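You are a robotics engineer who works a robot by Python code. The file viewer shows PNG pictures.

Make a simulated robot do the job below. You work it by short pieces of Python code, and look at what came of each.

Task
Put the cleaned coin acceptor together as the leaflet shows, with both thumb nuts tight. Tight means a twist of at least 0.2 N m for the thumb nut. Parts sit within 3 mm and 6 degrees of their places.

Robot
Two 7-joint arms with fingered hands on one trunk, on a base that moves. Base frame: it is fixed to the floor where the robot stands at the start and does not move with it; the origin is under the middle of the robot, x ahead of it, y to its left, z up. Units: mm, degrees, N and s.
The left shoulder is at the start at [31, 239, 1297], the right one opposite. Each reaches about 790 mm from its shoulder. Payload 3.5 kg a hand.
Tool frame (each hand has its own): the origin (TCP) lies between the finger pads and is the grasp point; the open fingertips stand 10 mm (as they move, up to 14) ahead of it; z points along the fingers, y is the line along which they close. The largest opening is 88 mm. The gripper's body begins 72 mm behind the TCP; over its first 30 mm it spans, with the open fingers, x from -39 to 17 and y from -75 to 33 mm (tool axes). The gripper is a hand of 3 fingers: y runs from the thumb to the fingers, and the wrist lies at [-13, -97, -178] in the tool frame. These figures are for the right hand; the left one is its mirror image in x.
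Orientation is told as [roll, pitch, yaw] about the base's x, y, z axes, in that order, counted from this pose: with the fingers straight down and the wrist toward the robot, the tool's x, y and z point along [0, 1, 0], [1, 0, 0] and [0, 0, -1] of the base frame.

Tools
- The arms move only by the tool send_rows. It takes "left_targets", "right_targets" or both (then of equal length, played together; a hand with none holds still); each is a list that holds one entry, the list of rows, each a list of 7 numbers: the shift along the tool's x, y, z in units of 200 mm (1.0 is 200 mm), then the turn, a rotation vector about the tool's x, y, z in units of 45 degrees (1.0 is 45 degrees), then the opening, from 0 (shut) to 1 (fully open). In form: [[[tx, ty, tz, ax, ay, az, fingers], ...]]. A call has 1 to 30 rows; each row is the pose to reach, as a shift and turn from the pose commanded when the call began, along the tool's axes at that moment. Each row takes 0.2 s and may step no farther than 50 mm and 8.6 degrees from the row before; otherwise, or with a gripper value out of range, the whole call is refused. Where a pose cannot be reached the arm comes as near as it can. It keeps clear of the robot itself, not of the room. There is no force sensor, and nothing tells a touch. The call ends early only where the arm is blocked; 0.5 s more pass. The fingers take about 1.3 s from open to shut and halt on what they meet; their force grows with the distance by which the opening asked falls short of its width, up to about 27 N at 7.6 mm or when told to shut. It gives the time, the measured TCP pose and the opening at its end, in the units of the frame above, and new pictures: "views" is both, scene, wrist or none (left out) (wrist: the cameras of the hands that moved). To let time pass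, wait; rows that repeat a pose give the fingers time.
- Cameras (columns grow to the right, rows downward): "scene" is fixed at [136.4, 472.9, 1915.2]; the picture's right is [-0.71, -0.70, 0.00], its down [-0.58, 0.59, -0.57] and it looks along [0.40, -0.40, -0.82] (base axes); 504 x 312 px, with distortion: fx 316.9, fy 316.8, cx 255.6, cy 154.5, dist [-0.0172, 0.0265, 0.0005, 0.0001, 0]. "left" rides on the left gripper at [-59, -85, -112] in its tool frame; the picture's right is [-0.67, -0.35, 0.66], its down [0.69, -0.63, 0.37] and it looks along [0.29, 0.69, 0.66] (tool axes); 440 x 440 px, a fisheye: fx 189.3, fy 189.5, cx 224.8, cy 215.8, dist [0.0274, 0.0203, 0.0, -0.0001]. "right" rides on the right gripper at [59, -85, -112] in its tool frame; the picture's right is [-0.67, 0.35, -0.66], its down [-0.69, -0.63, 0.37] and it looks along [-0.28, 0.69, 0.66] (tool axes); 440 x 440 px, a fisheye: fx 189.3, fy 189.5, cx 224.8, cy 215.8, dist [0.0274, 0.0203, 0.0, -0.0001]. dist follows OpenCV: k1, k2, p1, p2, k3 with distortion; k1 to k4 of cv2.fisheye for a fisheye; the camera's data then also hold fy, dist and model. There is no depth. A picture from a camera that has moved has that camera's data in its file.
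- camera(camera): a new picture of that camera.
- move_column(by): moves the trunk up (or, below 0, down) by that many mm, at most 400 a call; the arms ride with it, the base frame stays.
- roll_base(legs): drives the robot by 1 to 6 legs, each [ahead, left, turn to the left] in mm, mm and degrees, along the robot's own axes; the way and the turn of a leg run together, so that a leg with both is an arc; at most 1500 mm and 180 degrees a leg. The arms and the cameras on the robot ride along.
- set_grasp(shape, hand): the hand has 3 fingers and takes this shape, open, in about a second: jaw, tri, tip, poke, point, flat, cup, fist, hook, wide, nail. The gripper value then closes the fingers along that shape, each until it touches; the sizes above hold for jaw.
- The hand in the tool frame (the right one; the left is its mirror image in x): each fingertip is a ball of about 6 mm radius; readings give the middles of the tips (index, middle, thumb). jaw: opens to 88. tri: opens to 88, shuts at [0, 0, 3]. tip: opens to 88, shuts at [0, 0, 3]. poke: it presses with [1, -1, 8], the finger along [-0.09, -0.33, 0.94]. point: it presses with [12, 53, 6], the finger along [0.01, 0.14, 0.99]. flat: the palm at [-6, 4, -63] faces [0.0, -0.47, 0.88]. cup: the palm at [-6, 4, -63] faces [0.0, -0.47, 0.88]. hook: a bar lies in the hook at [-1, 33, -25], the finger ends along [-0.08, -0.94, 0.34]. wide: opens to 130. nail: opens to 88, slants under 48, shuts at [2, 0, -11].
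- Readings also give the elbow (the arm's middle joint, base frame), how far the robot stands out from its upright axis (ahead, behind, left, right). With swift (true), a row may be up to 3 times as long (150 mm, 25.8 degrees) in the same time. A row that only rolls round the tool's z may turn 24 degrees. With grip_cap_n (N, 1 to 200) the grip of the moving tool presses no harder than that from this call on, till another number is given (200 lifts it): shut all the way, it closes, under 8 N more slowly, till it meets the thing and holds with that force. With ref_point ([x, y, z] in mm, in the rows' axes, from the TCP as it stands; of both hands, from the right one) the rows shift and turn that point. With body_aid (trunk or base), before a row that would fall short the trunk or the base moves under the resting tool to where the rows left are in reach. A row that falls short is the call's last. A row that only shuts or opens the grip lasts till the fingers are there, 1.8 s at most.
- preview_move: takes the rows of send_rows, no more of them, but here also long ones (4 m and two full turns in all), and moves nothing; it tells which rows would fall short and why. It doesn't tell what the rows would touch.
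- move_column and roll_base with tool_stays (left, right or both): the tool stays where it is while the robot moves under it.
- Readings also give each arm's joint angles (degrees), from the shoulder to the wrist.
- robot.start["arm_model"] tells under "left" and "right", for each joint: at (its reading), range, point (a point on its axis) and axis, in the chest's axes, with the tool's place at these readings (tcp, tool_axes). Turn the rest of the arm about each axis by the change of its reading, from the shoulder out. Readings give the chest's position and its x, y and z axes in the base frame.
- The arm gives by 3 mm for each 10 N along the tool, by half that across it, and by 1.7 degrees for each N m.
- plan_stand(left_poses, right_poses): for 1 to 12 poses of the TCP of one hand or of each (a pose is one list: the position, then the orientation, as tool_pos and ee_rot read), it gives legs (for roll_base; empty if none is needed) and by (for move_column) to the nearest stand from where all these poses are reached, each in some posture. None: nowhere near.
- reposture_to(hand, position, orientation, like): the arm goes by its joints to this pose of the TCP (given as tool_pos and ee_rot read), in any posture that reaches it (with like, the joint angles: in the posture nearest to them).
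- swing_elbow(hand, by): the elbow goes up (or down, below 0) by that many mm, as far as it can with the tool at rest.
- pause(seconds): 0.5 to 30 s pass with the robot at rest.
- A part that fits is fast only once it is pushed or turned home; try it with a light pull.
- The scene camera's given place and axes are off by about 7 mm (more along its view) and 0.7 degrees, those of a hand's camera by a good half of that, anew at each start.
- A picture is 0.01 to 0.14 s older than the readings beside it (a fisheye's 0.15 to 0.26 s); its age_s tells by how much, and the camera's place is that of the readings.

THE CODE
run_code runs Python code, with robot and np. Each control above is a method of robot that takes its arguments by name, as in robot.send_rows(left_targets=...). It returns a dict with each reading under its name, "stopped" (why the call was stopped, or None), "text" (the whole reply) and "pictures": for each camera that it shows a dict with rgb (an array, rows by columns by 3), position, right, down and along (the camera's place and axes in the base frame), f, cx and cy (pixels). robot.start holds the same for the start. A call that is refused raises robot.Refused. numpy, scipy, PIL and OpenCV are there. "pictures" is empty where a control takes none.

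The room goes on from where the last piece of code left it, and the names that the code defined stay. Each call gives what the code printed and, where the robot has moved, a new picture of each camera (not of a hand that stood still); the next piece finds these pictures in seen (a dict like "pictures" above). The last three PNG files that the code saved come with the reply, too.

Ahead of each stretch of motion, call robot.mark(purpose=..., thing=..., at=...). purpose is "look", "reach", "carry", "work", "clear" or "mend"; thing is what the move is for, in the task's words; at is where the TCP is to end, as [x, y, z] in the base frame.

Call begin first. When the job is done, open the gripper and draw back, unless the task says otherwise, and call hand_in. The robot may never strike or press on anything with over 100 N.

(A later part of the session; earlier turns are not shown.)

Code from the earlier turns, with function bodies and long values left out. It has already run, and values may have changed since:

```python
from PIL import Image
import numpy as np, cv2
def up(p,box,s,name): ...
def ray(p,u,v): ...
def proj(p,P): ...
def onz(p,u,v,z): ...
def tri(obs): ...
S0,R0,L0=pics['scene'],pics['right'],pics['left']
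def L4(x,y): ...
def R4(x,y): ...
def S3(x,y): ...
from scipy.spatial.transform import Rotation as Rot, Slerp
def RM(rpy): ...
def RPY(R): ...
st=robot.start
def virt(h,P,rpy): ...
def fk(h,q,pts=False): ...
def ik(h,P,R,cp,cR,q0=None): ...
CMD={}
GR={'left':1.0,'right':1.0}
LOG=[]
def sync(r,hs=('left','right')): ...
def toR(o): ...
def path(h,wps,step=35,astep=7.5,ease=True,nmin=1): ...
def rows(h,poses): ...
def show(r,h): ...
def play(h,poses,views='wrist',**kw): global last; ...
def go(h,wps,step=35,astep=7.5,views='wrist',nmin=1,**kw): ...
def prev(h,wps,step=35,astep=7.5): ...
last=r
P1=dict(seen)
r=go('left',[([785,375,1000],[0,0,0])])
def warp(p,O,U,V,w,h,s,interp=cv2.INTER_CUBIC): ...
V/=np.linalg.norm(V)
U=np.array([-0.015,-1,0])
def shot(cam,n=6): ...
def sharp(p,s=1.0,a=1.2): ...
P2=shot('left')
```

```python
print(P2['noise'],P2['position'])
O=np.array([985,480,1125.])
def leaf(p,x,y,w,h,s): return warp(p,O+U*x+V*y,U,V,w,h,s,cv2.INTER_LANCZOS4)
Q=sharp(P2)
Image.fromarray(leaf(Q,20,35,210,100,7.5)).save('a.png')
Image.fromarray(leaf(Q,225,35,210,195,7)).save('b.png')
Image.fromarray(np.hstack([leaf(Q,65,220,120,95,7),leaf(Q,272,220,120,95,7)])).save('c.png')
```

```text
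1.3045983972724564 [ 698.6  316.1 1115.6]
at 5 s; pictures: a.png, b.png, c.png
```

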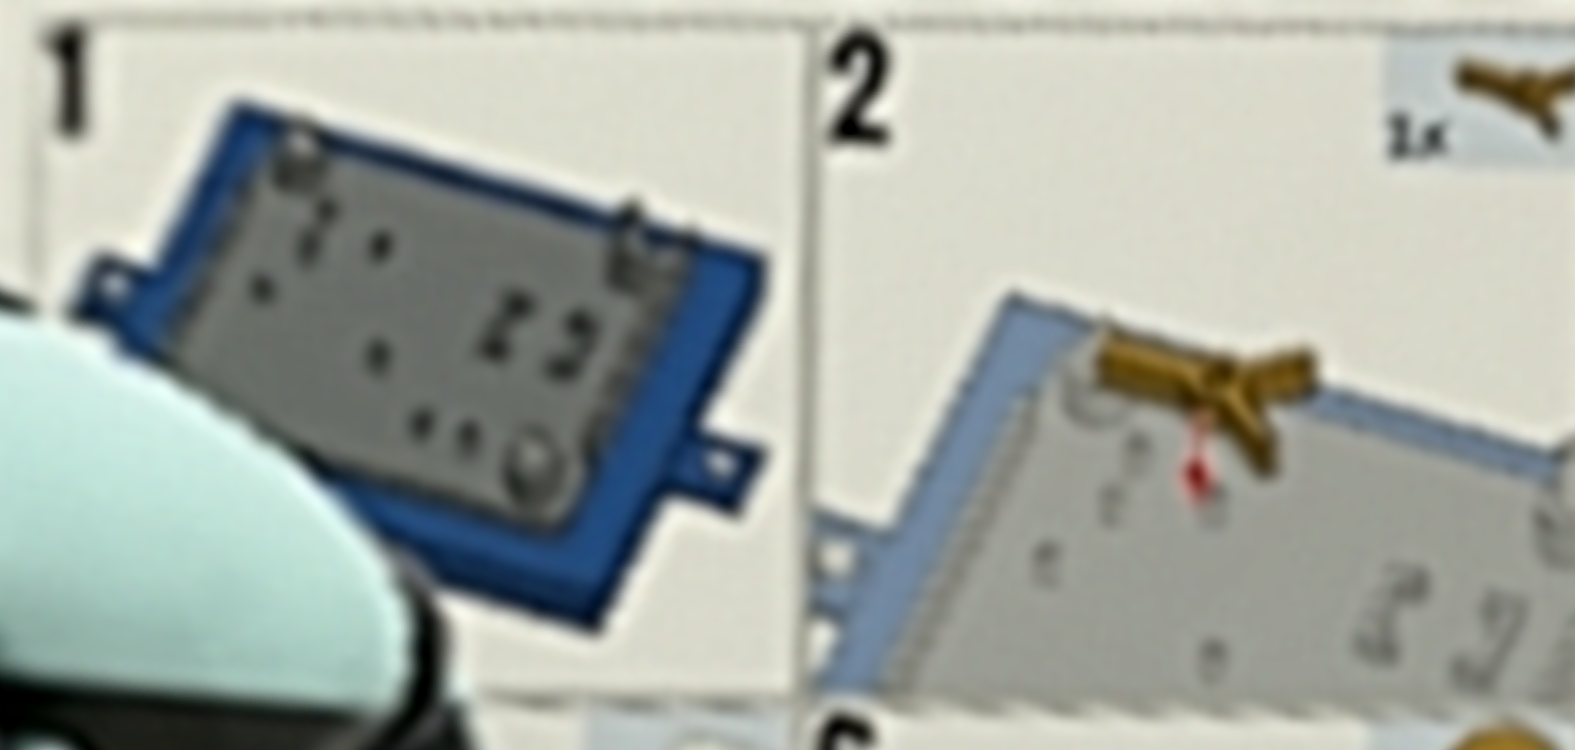

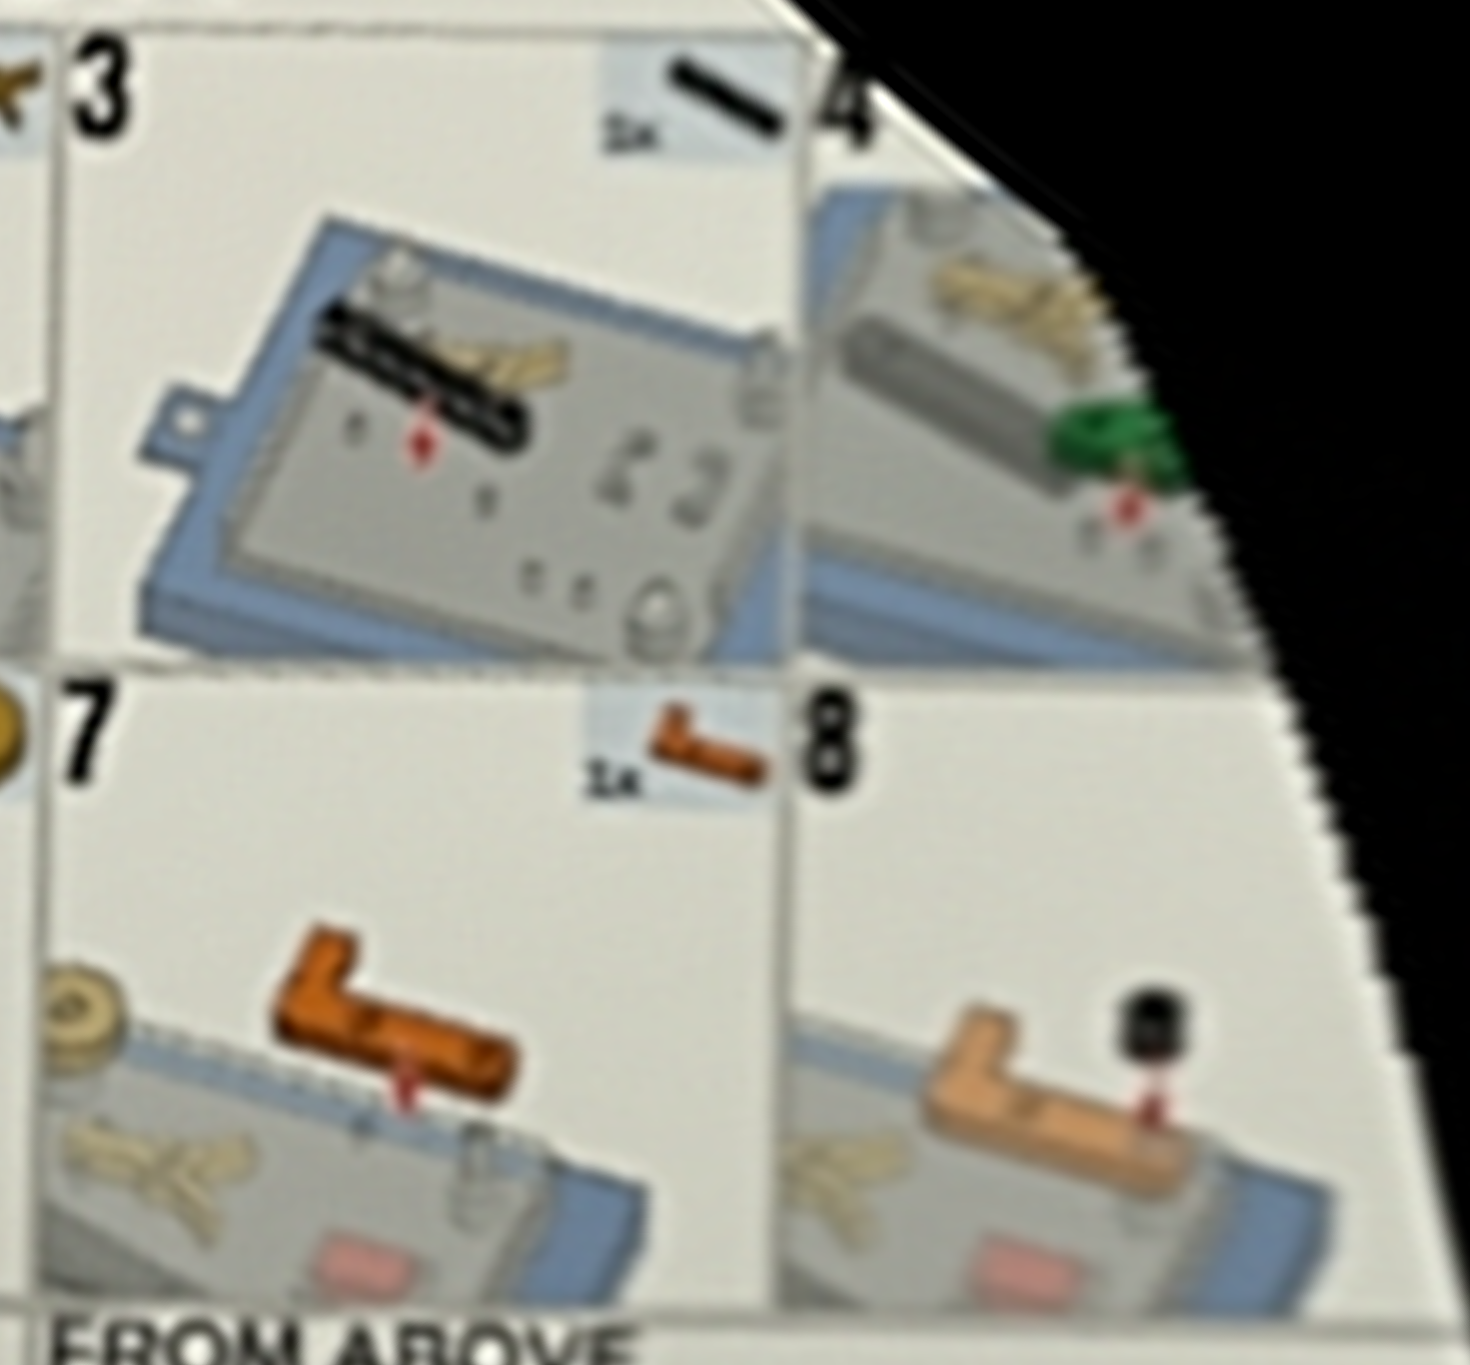

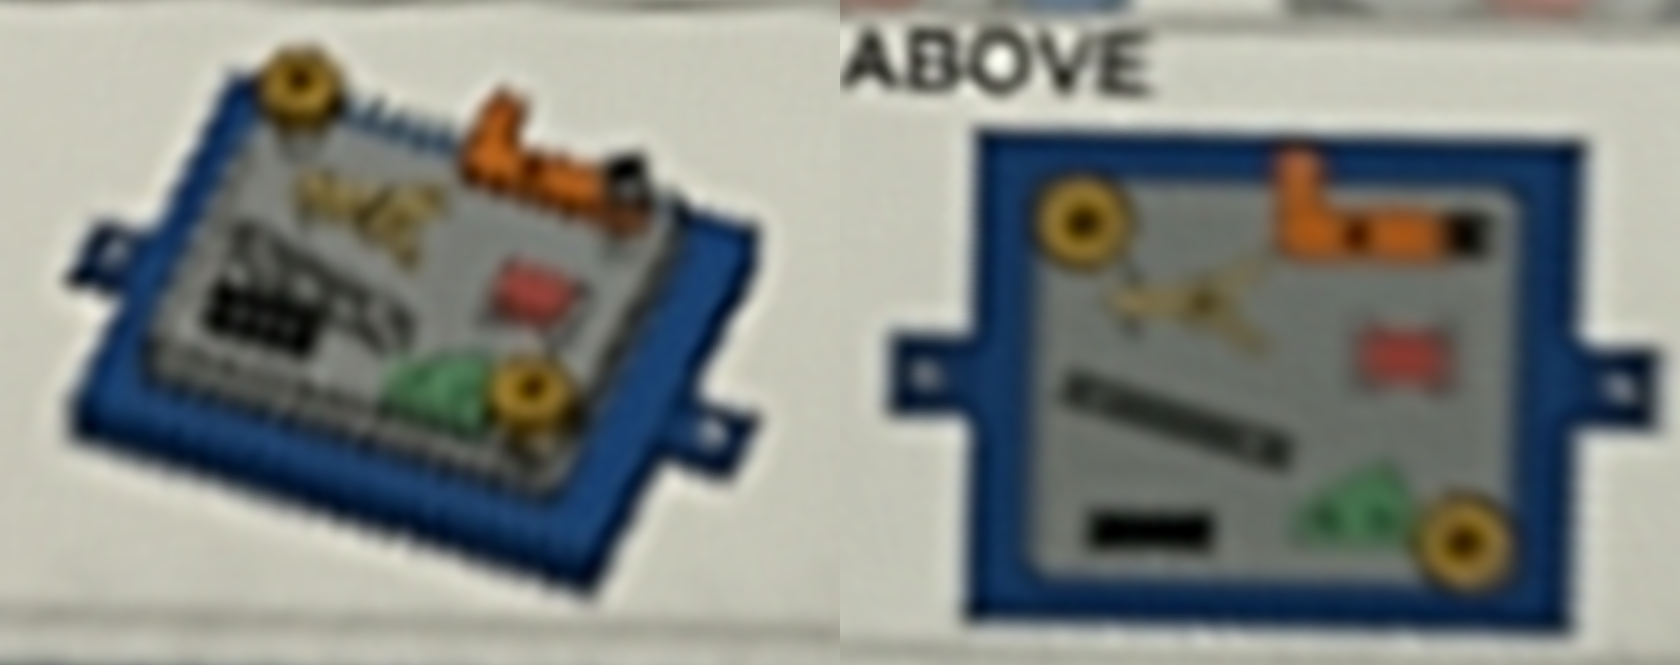

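```python
R1=shot('right');S1=shot('scene')
def top(p,c,z,w,s,h=None,grid=10,lab=True):
    """top view: up=+x, left=+y; centre c"""
    h=h or w
    im=warp(p,[c[0]+h/2,c[1]+w/2,z],[0,-1,0],[-1,0,0],w,h,s,cv2.INTER_LANCZOS4).copy()
    if grid:
        for x in np.arange(np.ceil((c[0]-h/2)/grid)*grid,c[0]+h/2,grid):
            r_=int((c[0]+h/2-x)*s);cv2.line(im,(0,r_),(8,r_),(255,255,0),1);cv2.putText(im,str(int(x)),(10,r_+4),0,0.4,(255,255,0),1)
        for y in np.arange(np.ceil((c[1]-w/2)/grid)*grid,c[1]+w/2,grid):
            c_=int((c[1]+w/2-y)*s);cv2.line(im,(c_,0),(c_,8),(255,255,0),1);cv2.putText(im,str(int(y)),(c_-14,20),0,0.4,(255,255,0),1)
    return im
def sv(im,n): Image.fromarray(im).save(n)
sv(top(sharp(R1),[640,-400],870,640,2.3,h=360,grid=50),'a.png')
sv(top(sharp(R1),[660,100],860,320,4,h=300,grid=20),'b.png')
sv(top(sharp(P2),[720,340],860,520,2.8,h=260,grid=20),'c.png')
```

```text
at 5 s; pictures: a.png, b.png, c.png
```

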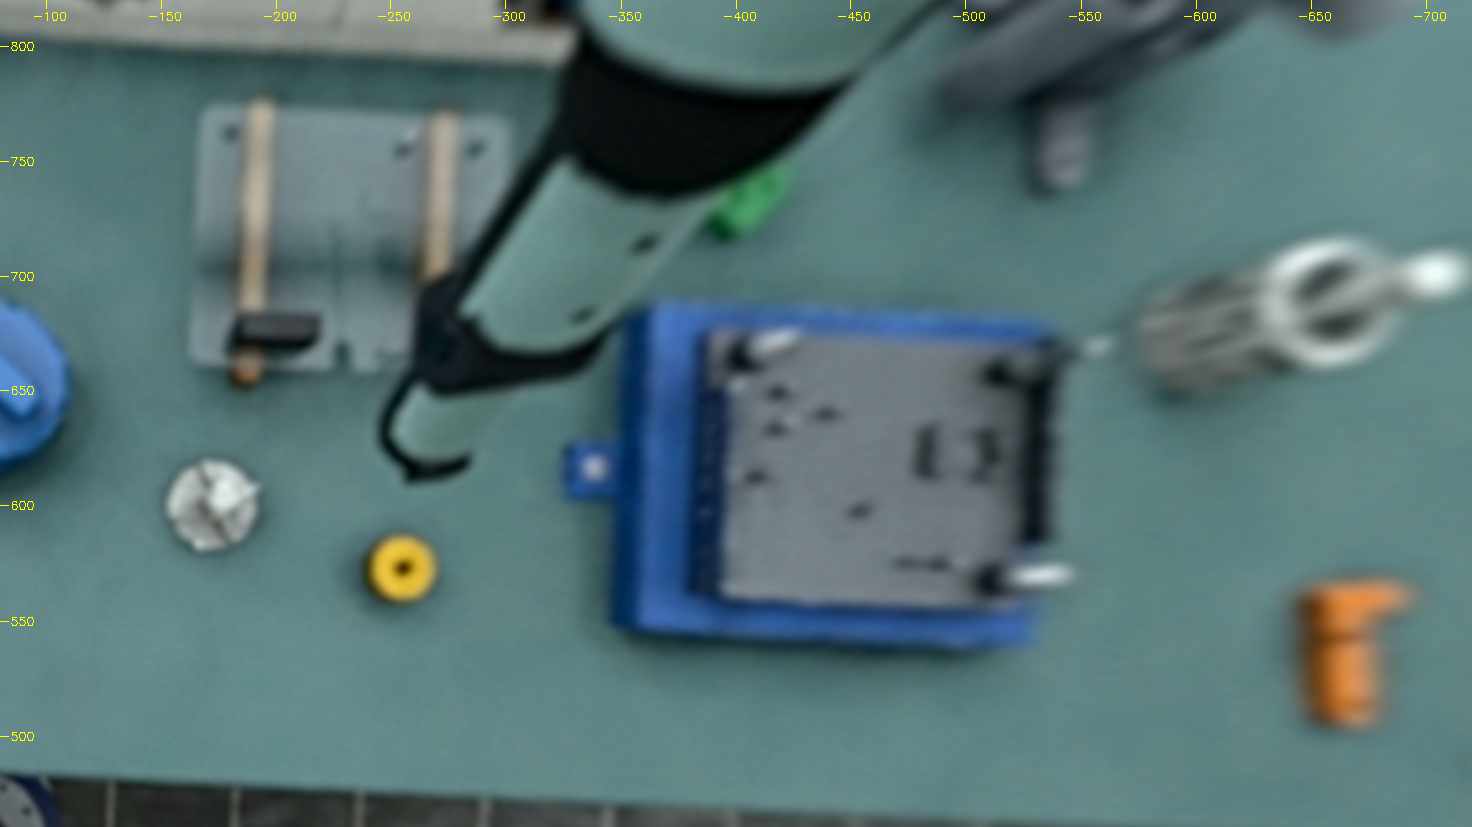

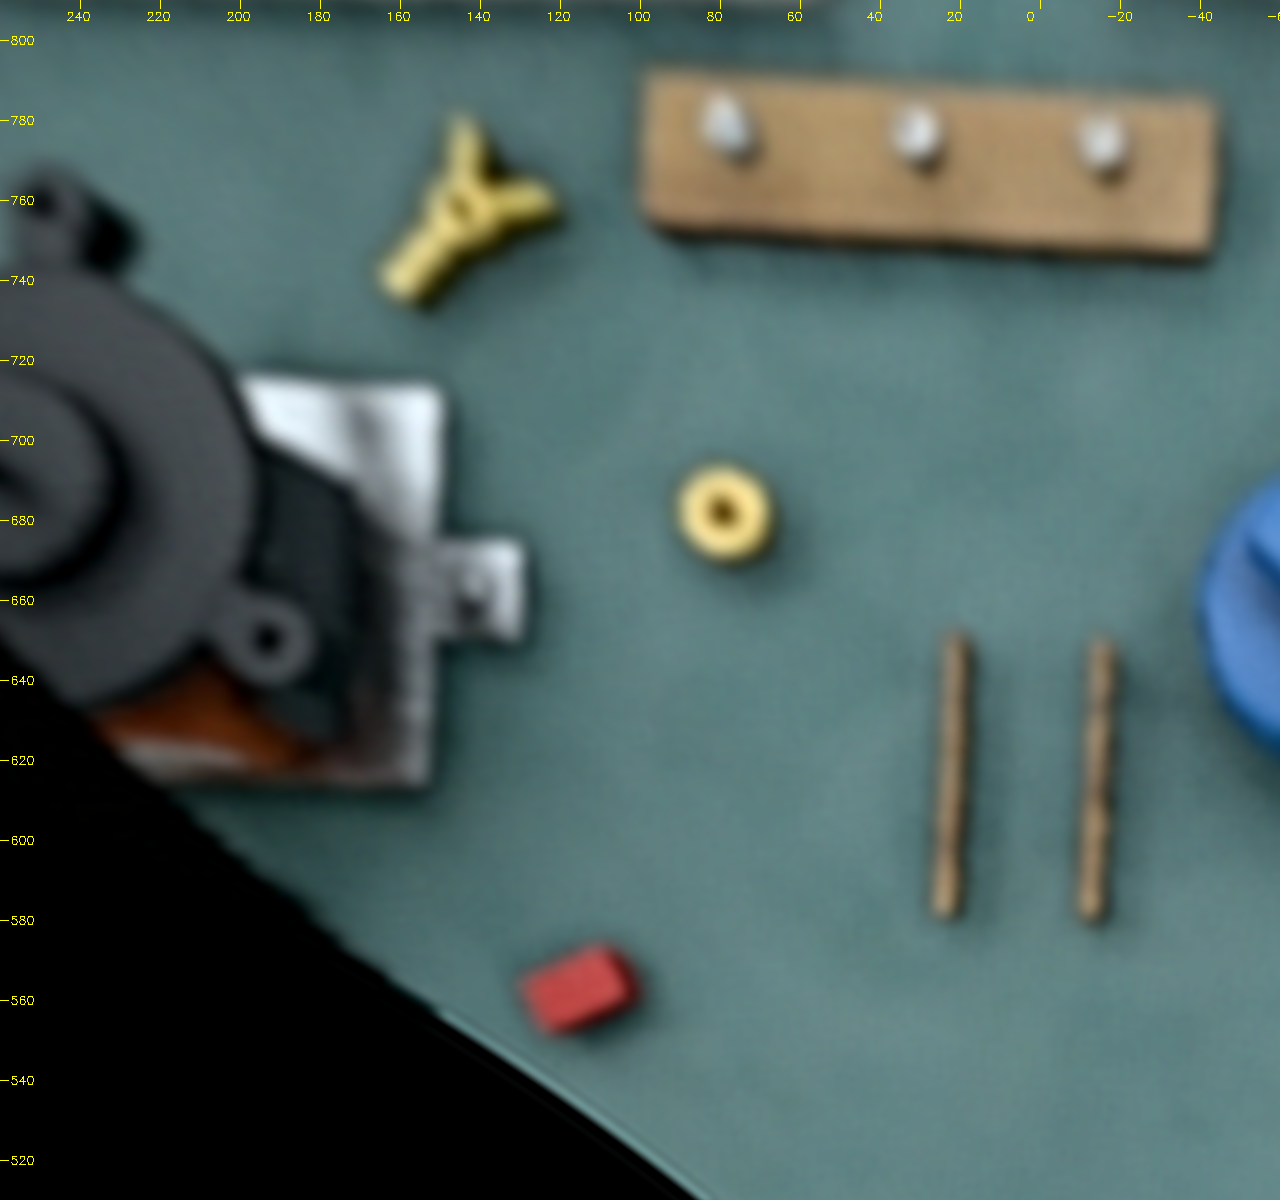

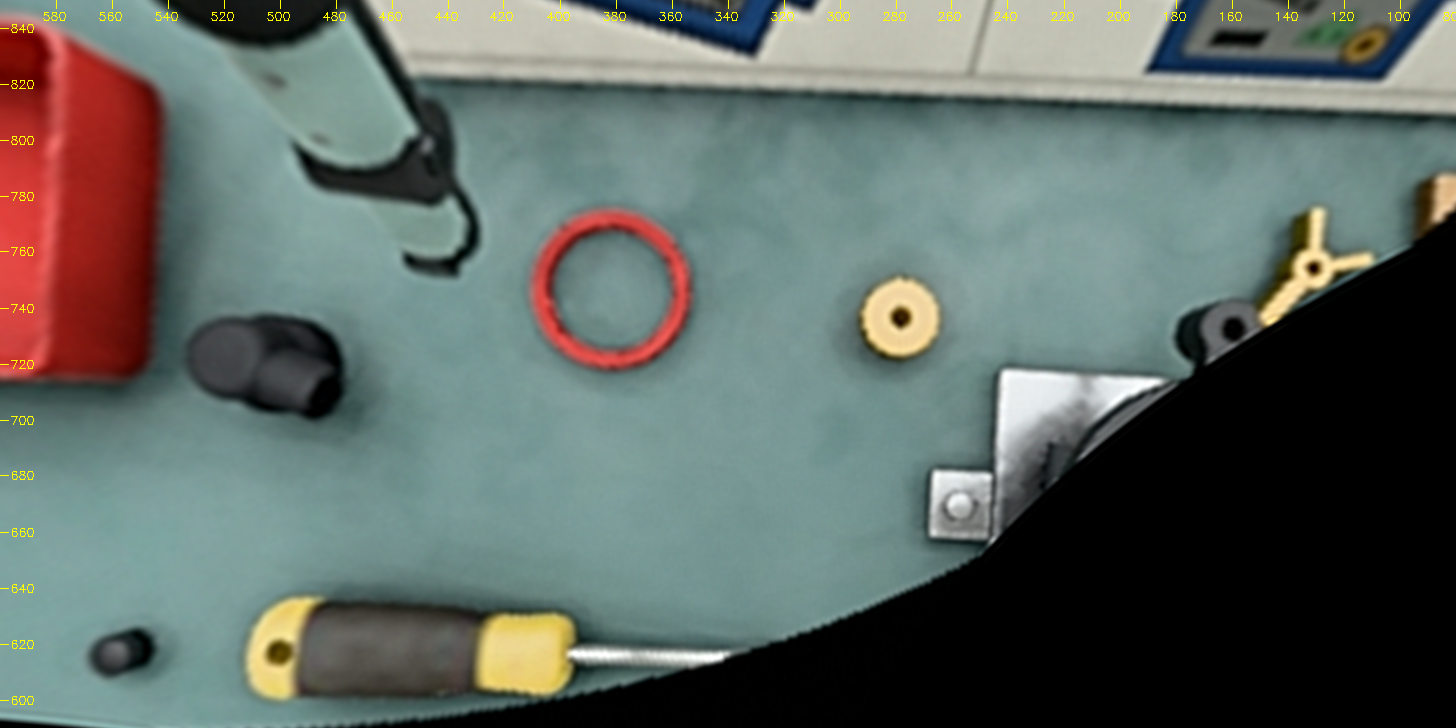

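```python
L1=P1['left']
def T(p,x,y,c,z,w,h,s):
    """pixel of a top view -> obs"""
    X=np.array([c[0]+h/2-y/s,c[1]+w/2-x/s,z]);u,v=proj(p,X);return (p,u,v)
print('hub',tri([T(R1,461,208,[660,100],860,320,300,4),T(P2,1313,267,[720,340],860,520,260,2.8)]))
print('ear',tri([T(R1,45,203,[660,100],860,320,300,4),T(P2,1233,327,[720,340],860,520,260,2.8)]))
print('plate corner',tri([T(R1,441,385,[660,100],860,320,300,4),(L1,354,200)]))
sv(top(sharp(L1),[660,170],858,320,4,h=300,grid=20),'a.png')
cp=np.array(last['chest position']);cR=np.array(last['chest axes']).T
for dz in (0,-80,-130,-180):
  for n,P,y in [('cradle',[752,142,860],48),('rail',[552,172,860],-45),('rail',[552,172,860],135),('red',[562,113,860],20),('base',[635,-440,890],0),('base',[635,-440,890],-90),('base',[635,-440,890],70),('lever',[535,-650,860],-90)]:
    q,e=ik('right',P,RM([0,0,y]),cp+[0,0,dz],cR,last['right_joint angles']);el=cR@fk('right',q,True)[2][3]+cp+[0,0,dz]
    print(dz,n,y,round(e,1),q,el)
prev('right',[([700,0,1030],[0,0,24]),([752,142,960],[0,0,48]),([752,142,860],[0,0,48])])
```

```text
hub (array([752.1, 138.5, 870.1]), [array([ 0.1, -0.1]), array([0.2, 0.2])])
ear (array([724.4, 195.7, 918.2]), [array([ 0.5, -0.2]), array([0.6, 0.9])])
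plate corner (array([678.3, 127.6, 889.8]), [array([-7.9,  6.2]), array([-5.6, -6.8])])
0 cradle 48 8.2 [ 66.5 -11.3 -51.6  11.2  76.7 -36.3 -15.5] [ 463.8  -66.8 1168.5]
0 rail -45 0.0 [  52.   -22.   -72.1   46.1   54.  -123.9  166. ] [ 395.5  -34.4 1112.2]
0 rail 135 0.0 [  47.3  -20.3  -16.2   37.2   72.1 -106.4  -66.4] [ 409.6  -59.3 1105.6]
0 red 20 0.0 [ 23.3   2.8 -55.   91.   19.  -86.3  70.3] [ 338.1 -183.6 1017.2]
0 base 0 0.0 [ 10.7  21.2  29.1  86.1  55.  -84.2  -2.6] [ 286.6 -320.9 1024.5]
0 base -90 0.0 [  19.8   22.9    6.5   80.2   23.8 -118.8  120.5] [ 337.9 -313.4 1040.3]
0 base 70 0.0 [  33.4   31.4   38.5   44.8   83.1 -125.2  -61.7] [ 392.4 -355.4 1100.8]
0 lever -90 0.0 [  9.7  41.2  17.9  61.8  25.5 -83.8  93. ] [ 280.  -404.2 1078.1]
-80 cradle 48 0.0 [ 59.1  -4.9 -32.4  42.2  52.8 -62.3   7.1] [ 469.2 -112.1 1063.9]
-80 rail -45 3.7 [  44.9  -22.   -55.5   63.6   53.3 -151.7  171. ] [ 383.5  -42.8 1015.2]
-80 rail 135 0.0 [  44.2  -22.   -13.    56.9   81.1 -130.1  -44.4] [ 397.9  -56.1 1017.3]
-80 red 20 0.0 [  25.6    0.8  -50.3  102.6   29.  -104.9   72.9] [ 349.9 -172.7  943.6]
-80 base 0 0.0 [  15.3   21.4   34.3   96.3   60.7 -104.1    7.9] [ 310.2 -321.6  952.3]
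-80 base -90 0.0 [  23.6   20.5   14.1   90.7   28.5 -136.1  119.3] [ 357.  -302.4  965.5]
-80 base 70 0.0 [  39.6   25.9   53.4   60.2   96.2 -162.7  -31.1] [ 417.9 -329.5 1026. ]
-80 lever -90 0.0 [   9.8   40.7   27.5   75.3   30.7 -101.4   91.3] [ 278.8 -405.7  999.2]
-130 cradle 48 0.0 [ 57.3  -9.1 -17.1  51.1  45.1 -77.1   8.6] [ 460.7  -99.7 1008.5]
-130 rail -45 23.7 [  43.1  -22.   -49.6   71.9   55.2 -162.   171. ] [381.  -45.5 961.3]
-130 rail 135 0.0 [  46.5  -22.   -12.9   63.8   92.3 -142.   -29.9] [404.1 -53.8 974.5]
-130 red 20 0.0 [  28.    -2.1  -46.5  107.7   35.8 -117.2   75.6] [ 359.6 -156.3  900.7]
-130 base 0 0.0 [  20.    22.2   37.2  100.5   65.8 -117.1   15.2] [ 333.4 -323.9  913. ]
-130 base -90 0.0 [  28.2   18.6   19.    95.    30.6 -146.5  118.5] [ 378.7 -291.6  924.5]
-130 base 70 0.0 [  34.7   34.9   37.    65.1  120.4 -163.   -15.4] [ 395.5 -368.3  984.6]
-130 lever -90 0.0 [  12.    41.3   32.    80.8   34.3 -111.8   91. ] [ 288.3 -408.5  955.1]
-180 cradle 48 0.0 [ 59.9  -9.  -14.5  56.5  47.8 -86.7  13.8] [467.5 -97.8 969.8]
-180 rail -45 49.6 [  49.9  -22.   -46.6   71.    60.  -163.   171. ] [400.6 -39.6 932.5]
-180 rail 135 0.0 [  50.5  -22.   -11.8   68.4  105.9 -154.5  -13.8] [414.8 -50.  937.9]
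-180 red 20 0.0 [  31.    -6.6  -41.9  111.2   43.  -130.5   79.1] [ 369.1 -132.2  861.3]
-180 base 0 0.0 [  25.9   23.5   39.9  103.2   72.4 -131.3   23.9] [ 361.8 -326.5  879.5]
-180 base -90 0.0 [  34.3   16.6   23.9   97.8   31.2 -155.9  116.9] [ 406.3 -278.1  889.9]
-180 base 70 0.0 [  34.5   42.4   28.8   68.   134.1 -163.    -5.9] [ 388.5 -396.   957.1]
-180 lever -90 0.0 [  15.6   42.5   35.5   84.5   38.  -121.9   91.3] [ 303.6 -412.7  915.5]
right hand would fall short: row 14 (row 14: the arm is stretched; short by 15.0 mm and 0.0 degrees; the last pose is in reach with the trunk moved by -100.0 mm; with body_aid the robot looks for a place from which the rows are in reach)
right fingertips at the last pose, as now bent (base frame): [[780.0, 180.0, 859.0], [791.0, 172.0, 858.0], [717.0, 103.0, 860.0]]
at 5 s; pictures: scene, a.png
```

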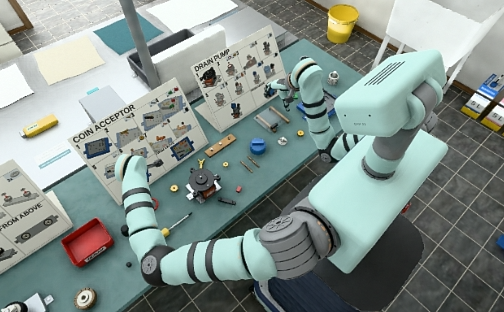

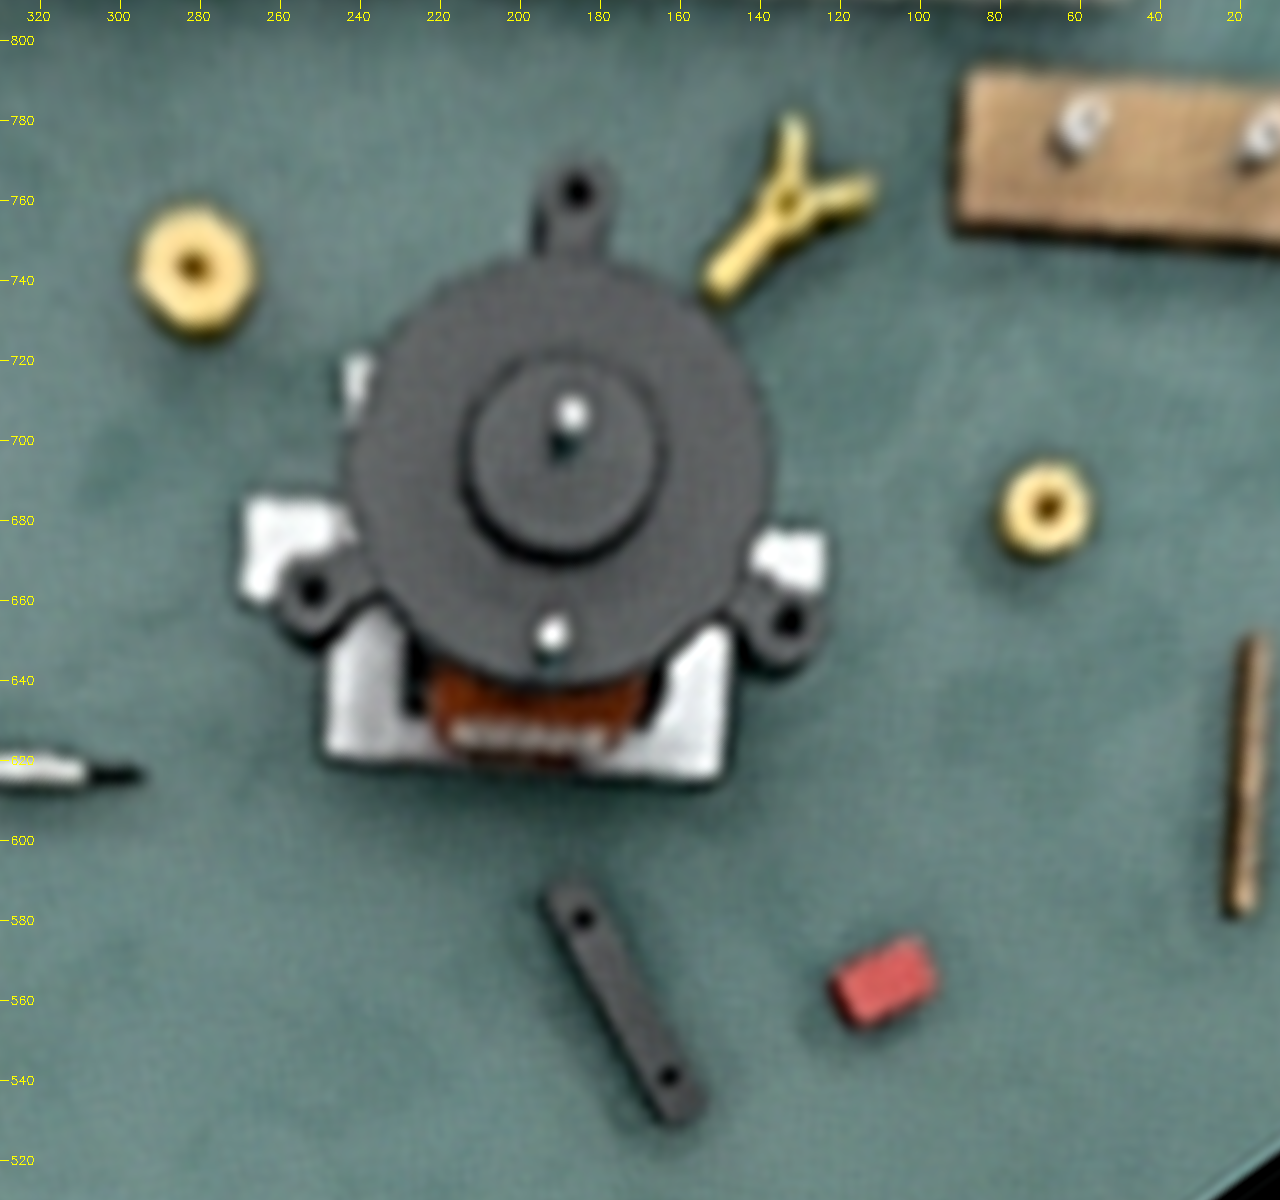

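```python
tasks=[('left','cradle',[747,143,865],48),('left','cradle+',[747,143,960],48),('left','cr place',[640,-425,890],-2),('left','cr place+',[640,-425,980],-2),('left','rail',[560,173,865],-60),('left','rail place',[605,-425,890],-20),('left','red',[563,110,865],24),('left','red place',[620,-485,890],-2),('left','nutB',[740,278,865],45),('left','cap place',[655,-505,915],-30),
('right','green',[742,-410,865],0),('right','cover',[678,-200,880],-2),('right','cover place',[575,-415,910],-2),('right','nutA',[575,-256,865],45),('right','stud1',[660,-397,910],70),('right','stud1',[660,-397,910],-60),('right','stud2',[567,-505,910],70),('right','stud2',[567,-505,910],-60),('right','lever',[535,-650,865],-90)]
for sh in ([0,-340,-100],[10,-400,-100],[0,-370,-50]):
  print(sh)
  for h,n,P,y in tasks:
    q=last[h+'_joint angles']
    for f in (0,.5,1): q,e=ik(h,P,RM([0,0,y*f]),cp+sh,cR,q)
    el=cR@fk(h,q,True)[2][3]+cp+sh
    print('  ',h,n,y,round(e,1),q.round(),el.round())
```

```text
[0, -340, -100]
   left cradle 48 0.0 [ 36.  49. -28.  76.  51. -92.  95.] [ 392.  138. 1048.]
   left cradle+ 48 0.0 [  44.   60.  -33.   83.   68. -103.  102.] [ 400.  165. 1108.]
   left cr place -2 0.0 [  58.   -0.  -60.   80.   50. -110.  109.] [ 467. -134. 1033.]
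   left cr place+ -2 0.0 [  77.    7.  -65.   86.   75. -117.  122.] [ 513. -125. 1126.]
   left rail -60 0.0 [ 45.  93. -82.  86. -41.  51.  70.] [ 296.  230. 1216.]
   left rail place -20 0.0 [  57.    6.  -64.   91.   52. -102.   96.] [ 473.  -99. 1031.]
   left red 24 0.0 [ -3.  71. -16. 122.  52. -79.  90.] [ 223.  222. 1088.]
   left red place -2 0.0 [  73.   -7.  -73.   68.   60. -103.  118.] [ 479. -186. 1088.]
   left nutB 45 0.0 [ 36.  54. -19.  56.  52. -71.  64.] [ 383.  157. 1066.]
   left cap place -30 0.0 [ 78.  -2. -72.  64.  62. -76.  78.] [ 497. -171. 1117.]
   right green 0 0.0 [ 35.   9. -20.  87.  33. -97.  59.] [ 406. -557.  958.]
   right cover -2 0.0 [  46.  -11.  -38.   73.   25. -106.   88.] [ 419. -437.  991.]
   right cover place -2 0.0 [  14.    8.  -26.  128.   41. -132.   79.] [ 305. -564.  905.]
   right nutA 45 0.0 [ 35.  16. -49. 108.  52. -93.  50.] [ 400. -582.  956.]
   right stud1 70 0.0 [  34.   17.  -13.   96.   88. -111.    1.] [ 404. -603.  964.]
   right stud1 -60 0.0 [  32.  -21.   -9.   91.    3. -142.  118.] [ 362. -415.  960.]
   right stud2 70 0.0 [  15.   25.    0.  118.  104. -125.    5.] [ 312. -665.  934.]
   right stud2 -60 0.0 [  11.  -15.  -11.  122.    4. -145.  102.] [ 282. -454.  911.]
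   right lever -90 0.0 [  13.  -21.   21.  120.  -16. -124.   93.] [ 289. -441.  918.]
[10, -400, -100]
   left cradle 48 0.0 [ 33.  53. -23.  71.  51. -84.  85.] [ 386.   94. 1053.]
   left cradle+ 48 0.0 [ 40.  63. -27.  79.  66. -95.  91.] [ 390.  120. 1110.]
   left cr place -2 0.0 [  65.   15.  -72.   95.   62. -108.  120.] [ 508. -124. 1070.]
   left cr place+ -2 0.0 [  70.   16.  -62.  100.   77. -124.  125.] [ 522. -127. 1105.]
   left rail -60 0.0 [  9.  81. -24.  71. 148. -77. -67.] [ 267.  173. 1138.]
   left rail place -20 0.0 [  55.   18.  -66.  105.   55. -103.   98.] [ 484.  -97. 1031.]
   left red 24 0.0 [ -2.  91. -28. 117.  48. -54.  93.] [ 239.  180. 1184.]
   left red place -2 0.0 [  58.    1.  -63.   86.   54. -116.  117.] [ 476. -188. 1030.]
   left nutB 45 16.4 [ 59.  48. -18.   3.  55. -47.  23.] [ 475.   47. 1132.]
   left cap place -30 0.0 [ 70.   9. -69.  82.  61. -84.  82.] [ 515. -165. 1092.]
   right green 0 0.0 [ 38.   5. -26.  84.  30. -98.  67.] [ 425. -589.  964.]
   right cover -2 0.0 [  54.  -19.  -40.   58.   23. -102.   92.] [ 431. -452. 1023.]
   right cover place -2 0.0 [  18.    3.  -35.  124.   38. -137.   89.] [ 330. -594.  910.]
   right nutA 45 0.0 [ 40.   8. -55. 101.  48. -93.  57.] [ 428. -596.  967.]
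   right stud1 70 0.0 [  36.   14.  -21.   96.   82. -106.    6.] [ 425. -641.  967.]
   right stud1 -60 0.0 [  36.  -22.  -16.   83.   15. -152.  137.] [ 380. -463.  972.]
   right stud2 70 0.0 [  17.   24.  -10.  121.   96. -119.   11.] [ 332. -712.  932.]
   right stud2 -60 0.0 [  10.  -19.  -20.  118.    3. -150.  113.] [ 284. -490.  918.]
   right lever -90 0.0 [   7.  -22.    6.  121.  -14. -134.  107.] [ 272. -490.  916.]
[0, -370, -50]
   left cradle 48 0.0 [ 34.  45. -24.  65.  42. -80.  86.] [ 388.   94. 1077.]
   left cradle+ 48 0.0 [ 39.  56. -28.  77.  58. -93.  93.] [ 390.  128. 1128.]
   left cr place -2 0.0 [  51.    3.  -61.   81.   42. -103.  104.] [ 449. -138. 1052.]
   left cr place+ -2 0.0 [  68.   10.  -66.   90.   66. -114.  119.] [ 501. -126. 1131.]
   left rail -60 0.0 [ 52.  86. -99.  72. -26.  53.  53.] [ 328.  190. 1242.]
   left rail place -20 0.0 [ 49.  10. -65.  92.  44. -95.  90.] [ 449. -102. 1048.]
   left red 24 0.0 [ -5.  68. -18. 113.  44. -67.  83.] [ 212.  185. 1118.]
   left red place -2 0.0 [  62.   -4.  -72.   70.   50. -100.  115.] [ 466. -189. 1094.]
   left nutB 45 10.8 [ 57.  43. -36.   3.  66. -40.  29.] [ 468.   56. 1150.]
   left cap place -30 0.0 [ 67.   0. -70.  67.  53. -74.  75.] [ 486. -175. 1120.]
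   right green 0 0.0 [ 35.   7. -26.  78.  26. -86.  61.] [ 405. -576. 1006.]
   right cover -2 0.0 [ 48. -15. -42.  58.  19. -93.  89.] [ 417. -445. 1052.]
   right cover place -2 0.0 [  14.   11.  -35.  121.   31. -119.   80.] [ 300. -606.  955.]
   right nutA 45 0.0 [ 38.  15. -59.  98.  45. -80.  52.] [ 413. -600. 1015.]
   right stud1 70 0.0 [ 34.  19. -25.  90.  81. -94.  -5.] [ 403. -640. 1015.]
   right stud1 -60 0.0 [  30.  -21.  -13.   81.   -0. -133.  122.] [ 355. -444. 1006.]
   right stud2 70 0.0 [  13.   31.  -13.  114.   92. -102.   -5.] [ 302. -719.  994.]
   right stud2 -60 0.0 [   6.  -15.  -16.  115.   -3. -133.  105.] [ 258. -483.  957.]
   right lever -90 0.0 [   7.  -22.   15.  114.  -19. -117.  100.] [ 261. -464.  964.]
at 5 s; pictures: none, as the robot has not moved
```

```python
VIEWS={'left':[],'right':[]}
def keep(h,p,r,name):
    p=dict(p);p['name']=name;p['P']=np.array(r[h+'_tool_pos'],float);p['R']=RM(r[h+'_ee_rot']);p['q']=np.array(r[h+'_joint angles']);p['tips']=np.array(r[h+'_fingertips']);p['hand']=h
    p['chest']=(np.array(r['chest position']),np.array(r['chest axes']).T)
    p['cmd']=CMD[h]
    VIEWS[h].append(p);return p
keep('left',L0,st,'L0');keep('right',R0,st,'R0')
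rr=dict(last);rr.update({'left_tool_pos':[583.2,295.3,1160.6],'left_ee_rot':[-0.3,0.2,0.2]});keep('left',L1,rr,'L1')
keep('left',P2,last,'L2');keep('right',R1,last,'R1')
robot.mark(purpose='reach',thing='coin cradle (brass fork)',at=[747,143,866])
r=robot.roll_base(legs=[[0,-340,0]]);sync(r);last=r;print(r['text'])
L3=keep('left',shot('left'),r,'L3');R2=keep('right',shot('right'),r,'R2')
r=robot.move_column(by=-100,tool_stays='left');sync(r);last=r;print(r['text'])
R3=keep('right',shot('right'),r,'R3')
sv(top(sharp(R3),[640,-440],880,300,4.6,h=260,grid=20),'a.png')
```

```text
t: 7.7
left_tool_pos: [786.1, 33.0, 1003.6]
left_ee_rot: [0.4, 0.1, -0.3]
left_finger_gap: 87.7
left_shape: jaw
left_fingertips: [[-5.0, 48.6, 1.8], [9.1, 49.6, 3.2], [-0.7, -50.0, 0.9]]
left_joint angles: [44.4, 52.4, -37.0, 79.1, 67.6, -70.2, 47.8]
left_elbow: [409.8, 142.9, 1179.7]
right_tool_pos: [620.1, -481.8, 1106.8]
right_ee_rot: [0.0, 0.2, -0.1]
right_finger_gap: 87.6
right_shape: jaw
right_fingertips: [[5.3, 49.4, 2.5], [-9.1, 49.6, 3.1], [0.0, -49.3, 1.2]]
right_joint angles: [29.9, -5.4, 2.5, 128.2, 64.5, -163.7, 74.1]
right_elbow: [372.1, -497.3, 1039.7]
trunk travel left (down, up): [-366.0, 89.0]
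robot x, y, heading: [187.7, -297.0, 0.2]
stands out: [659.0, 244.0, 514.0, 307.0]
chest position: [169.6, -299.2, 1290.2]
chest axes: [[0.9997, -0.0015, -0.0246], [0.0015, 1.0, 0.0005], [0.0246, -0.0005, 0.9997]]
t: 9.9
left_tool_pos: [784.9, 33.6, 1004.8]
left_ee_rot: [0.3, 0.0, -0.3]
left_finger_gap: 87.7
left_shape: jaw
left_fingertips: [[-5.0, 48.6, 1.8], [9.1, 49.6, 3.2], [-0.7, -50.0, 0.9]]
left_joint angles: [52.8, 62.6, -32.4, 91.2, 80.7, -85.1, 56.6]
left_elbow: [431.7, 167.6, 1123.0]
right_tool_pos: [625.2, -477.2, 987.7]
right_ee_rot: [0.1, 2.6, 0.0]
right_finger_gap: 87.6
right_shape: jaw
right_fingertips: [[5.3, 49.4, 2.5], [-9.1, 49.6, 3.1], [0.0, -49.3, 1.2]]
right_joint angles: [31.9, -12.3, 6.7, 130.6, 58.1, -164.4, 66.3]
right_elbow: [381.6, -461.7, 929.3]
trunk travel left (down, up): [-266.0, 189.0]
robot x, y, heading: [187.7, -296.8, 0.2]
stands out: [659.0, 244.0, 543.0, 310.0]
chest position: [192.3, -297.5, 1189.4]
chest axes: [[0.9951, -0.0016, -0.0991], [0.0014, 1.0, -0.0014], [0.0991, 0.0013, 0.9951]]
at 10 s; pictures: scene, right, left, a.png
```

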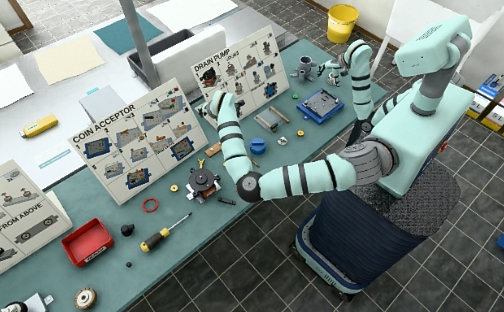

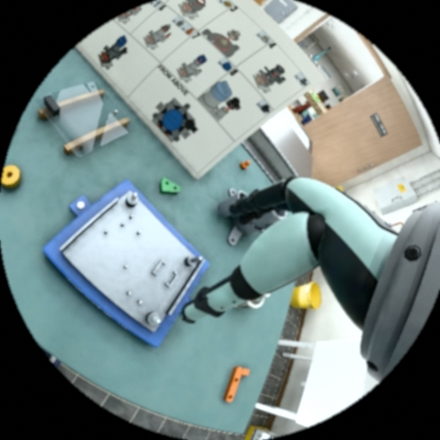

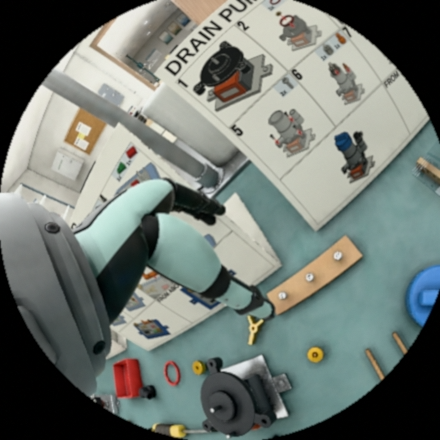

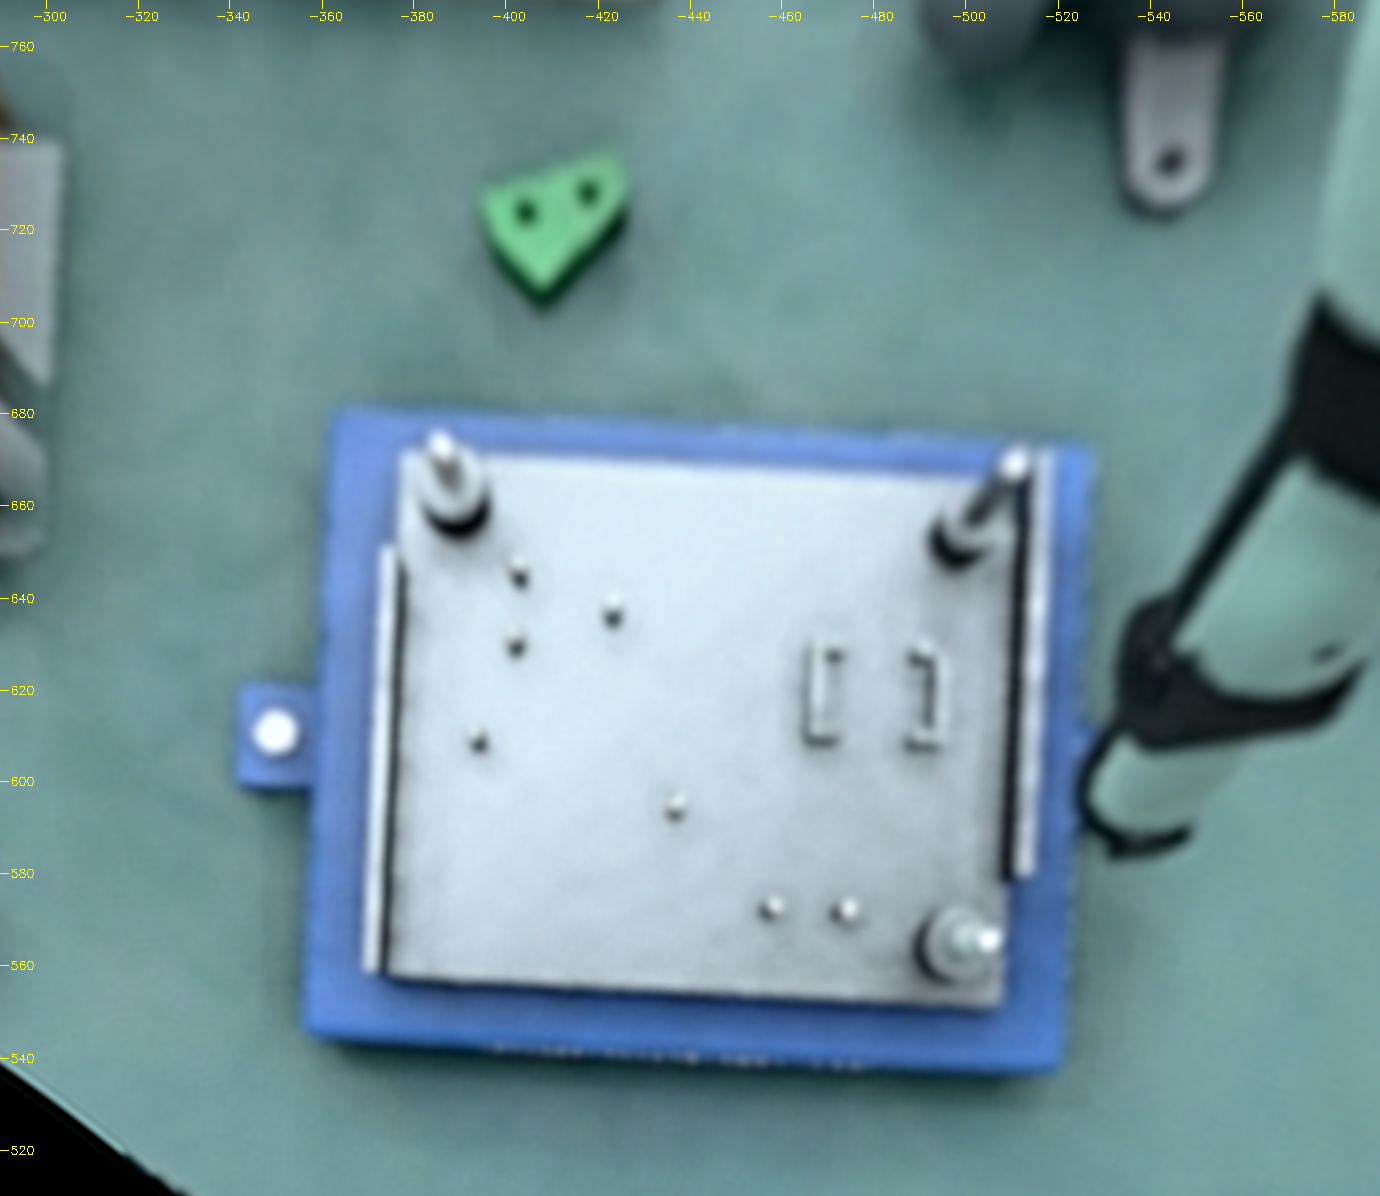

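```python
r=robot.set_grasp(shape='tip',hand='left');print(r['left_fingertips'],r['left_finger_gap'],r['left_tool_pos'])
r=go('left',[([747,143,955],[0,0,48],0.3)],views=None)
print(r['left_fingertips'])
L4v=keep('left',shot('left'),r,'L4')
Q=sharp(L4v)
O=np.array([977,480,1125.]);U=np.array([-0.033,-1,0])
sv(leaf(Q,225,30,210,290,5),'a.png')
up(L4v,None,3,'b.png')
```

```text
[[0.4, 47.5, 2.3], [6.6, -2.8, -38.3], [-0.7, -50.0, 0.9]] 86.0 [785.8, 34.4, 1004.3]
left t 12.9 pos [746.8 142.9 952. ] err [-0.2 -0.1 -3. ] rot [0.0, -0.2, 48.0] gap 29.4 q [46.0, 66.9, -35.3, 91.4, 71.5, -102.5, 107.8]  
[[-1.9, 16.4, 1.4], [7.9, -3.4, -39.9], [-0.3, -18.1, 1.0]]
at 13 s; pictures: scene, left, a.png, b.png
```

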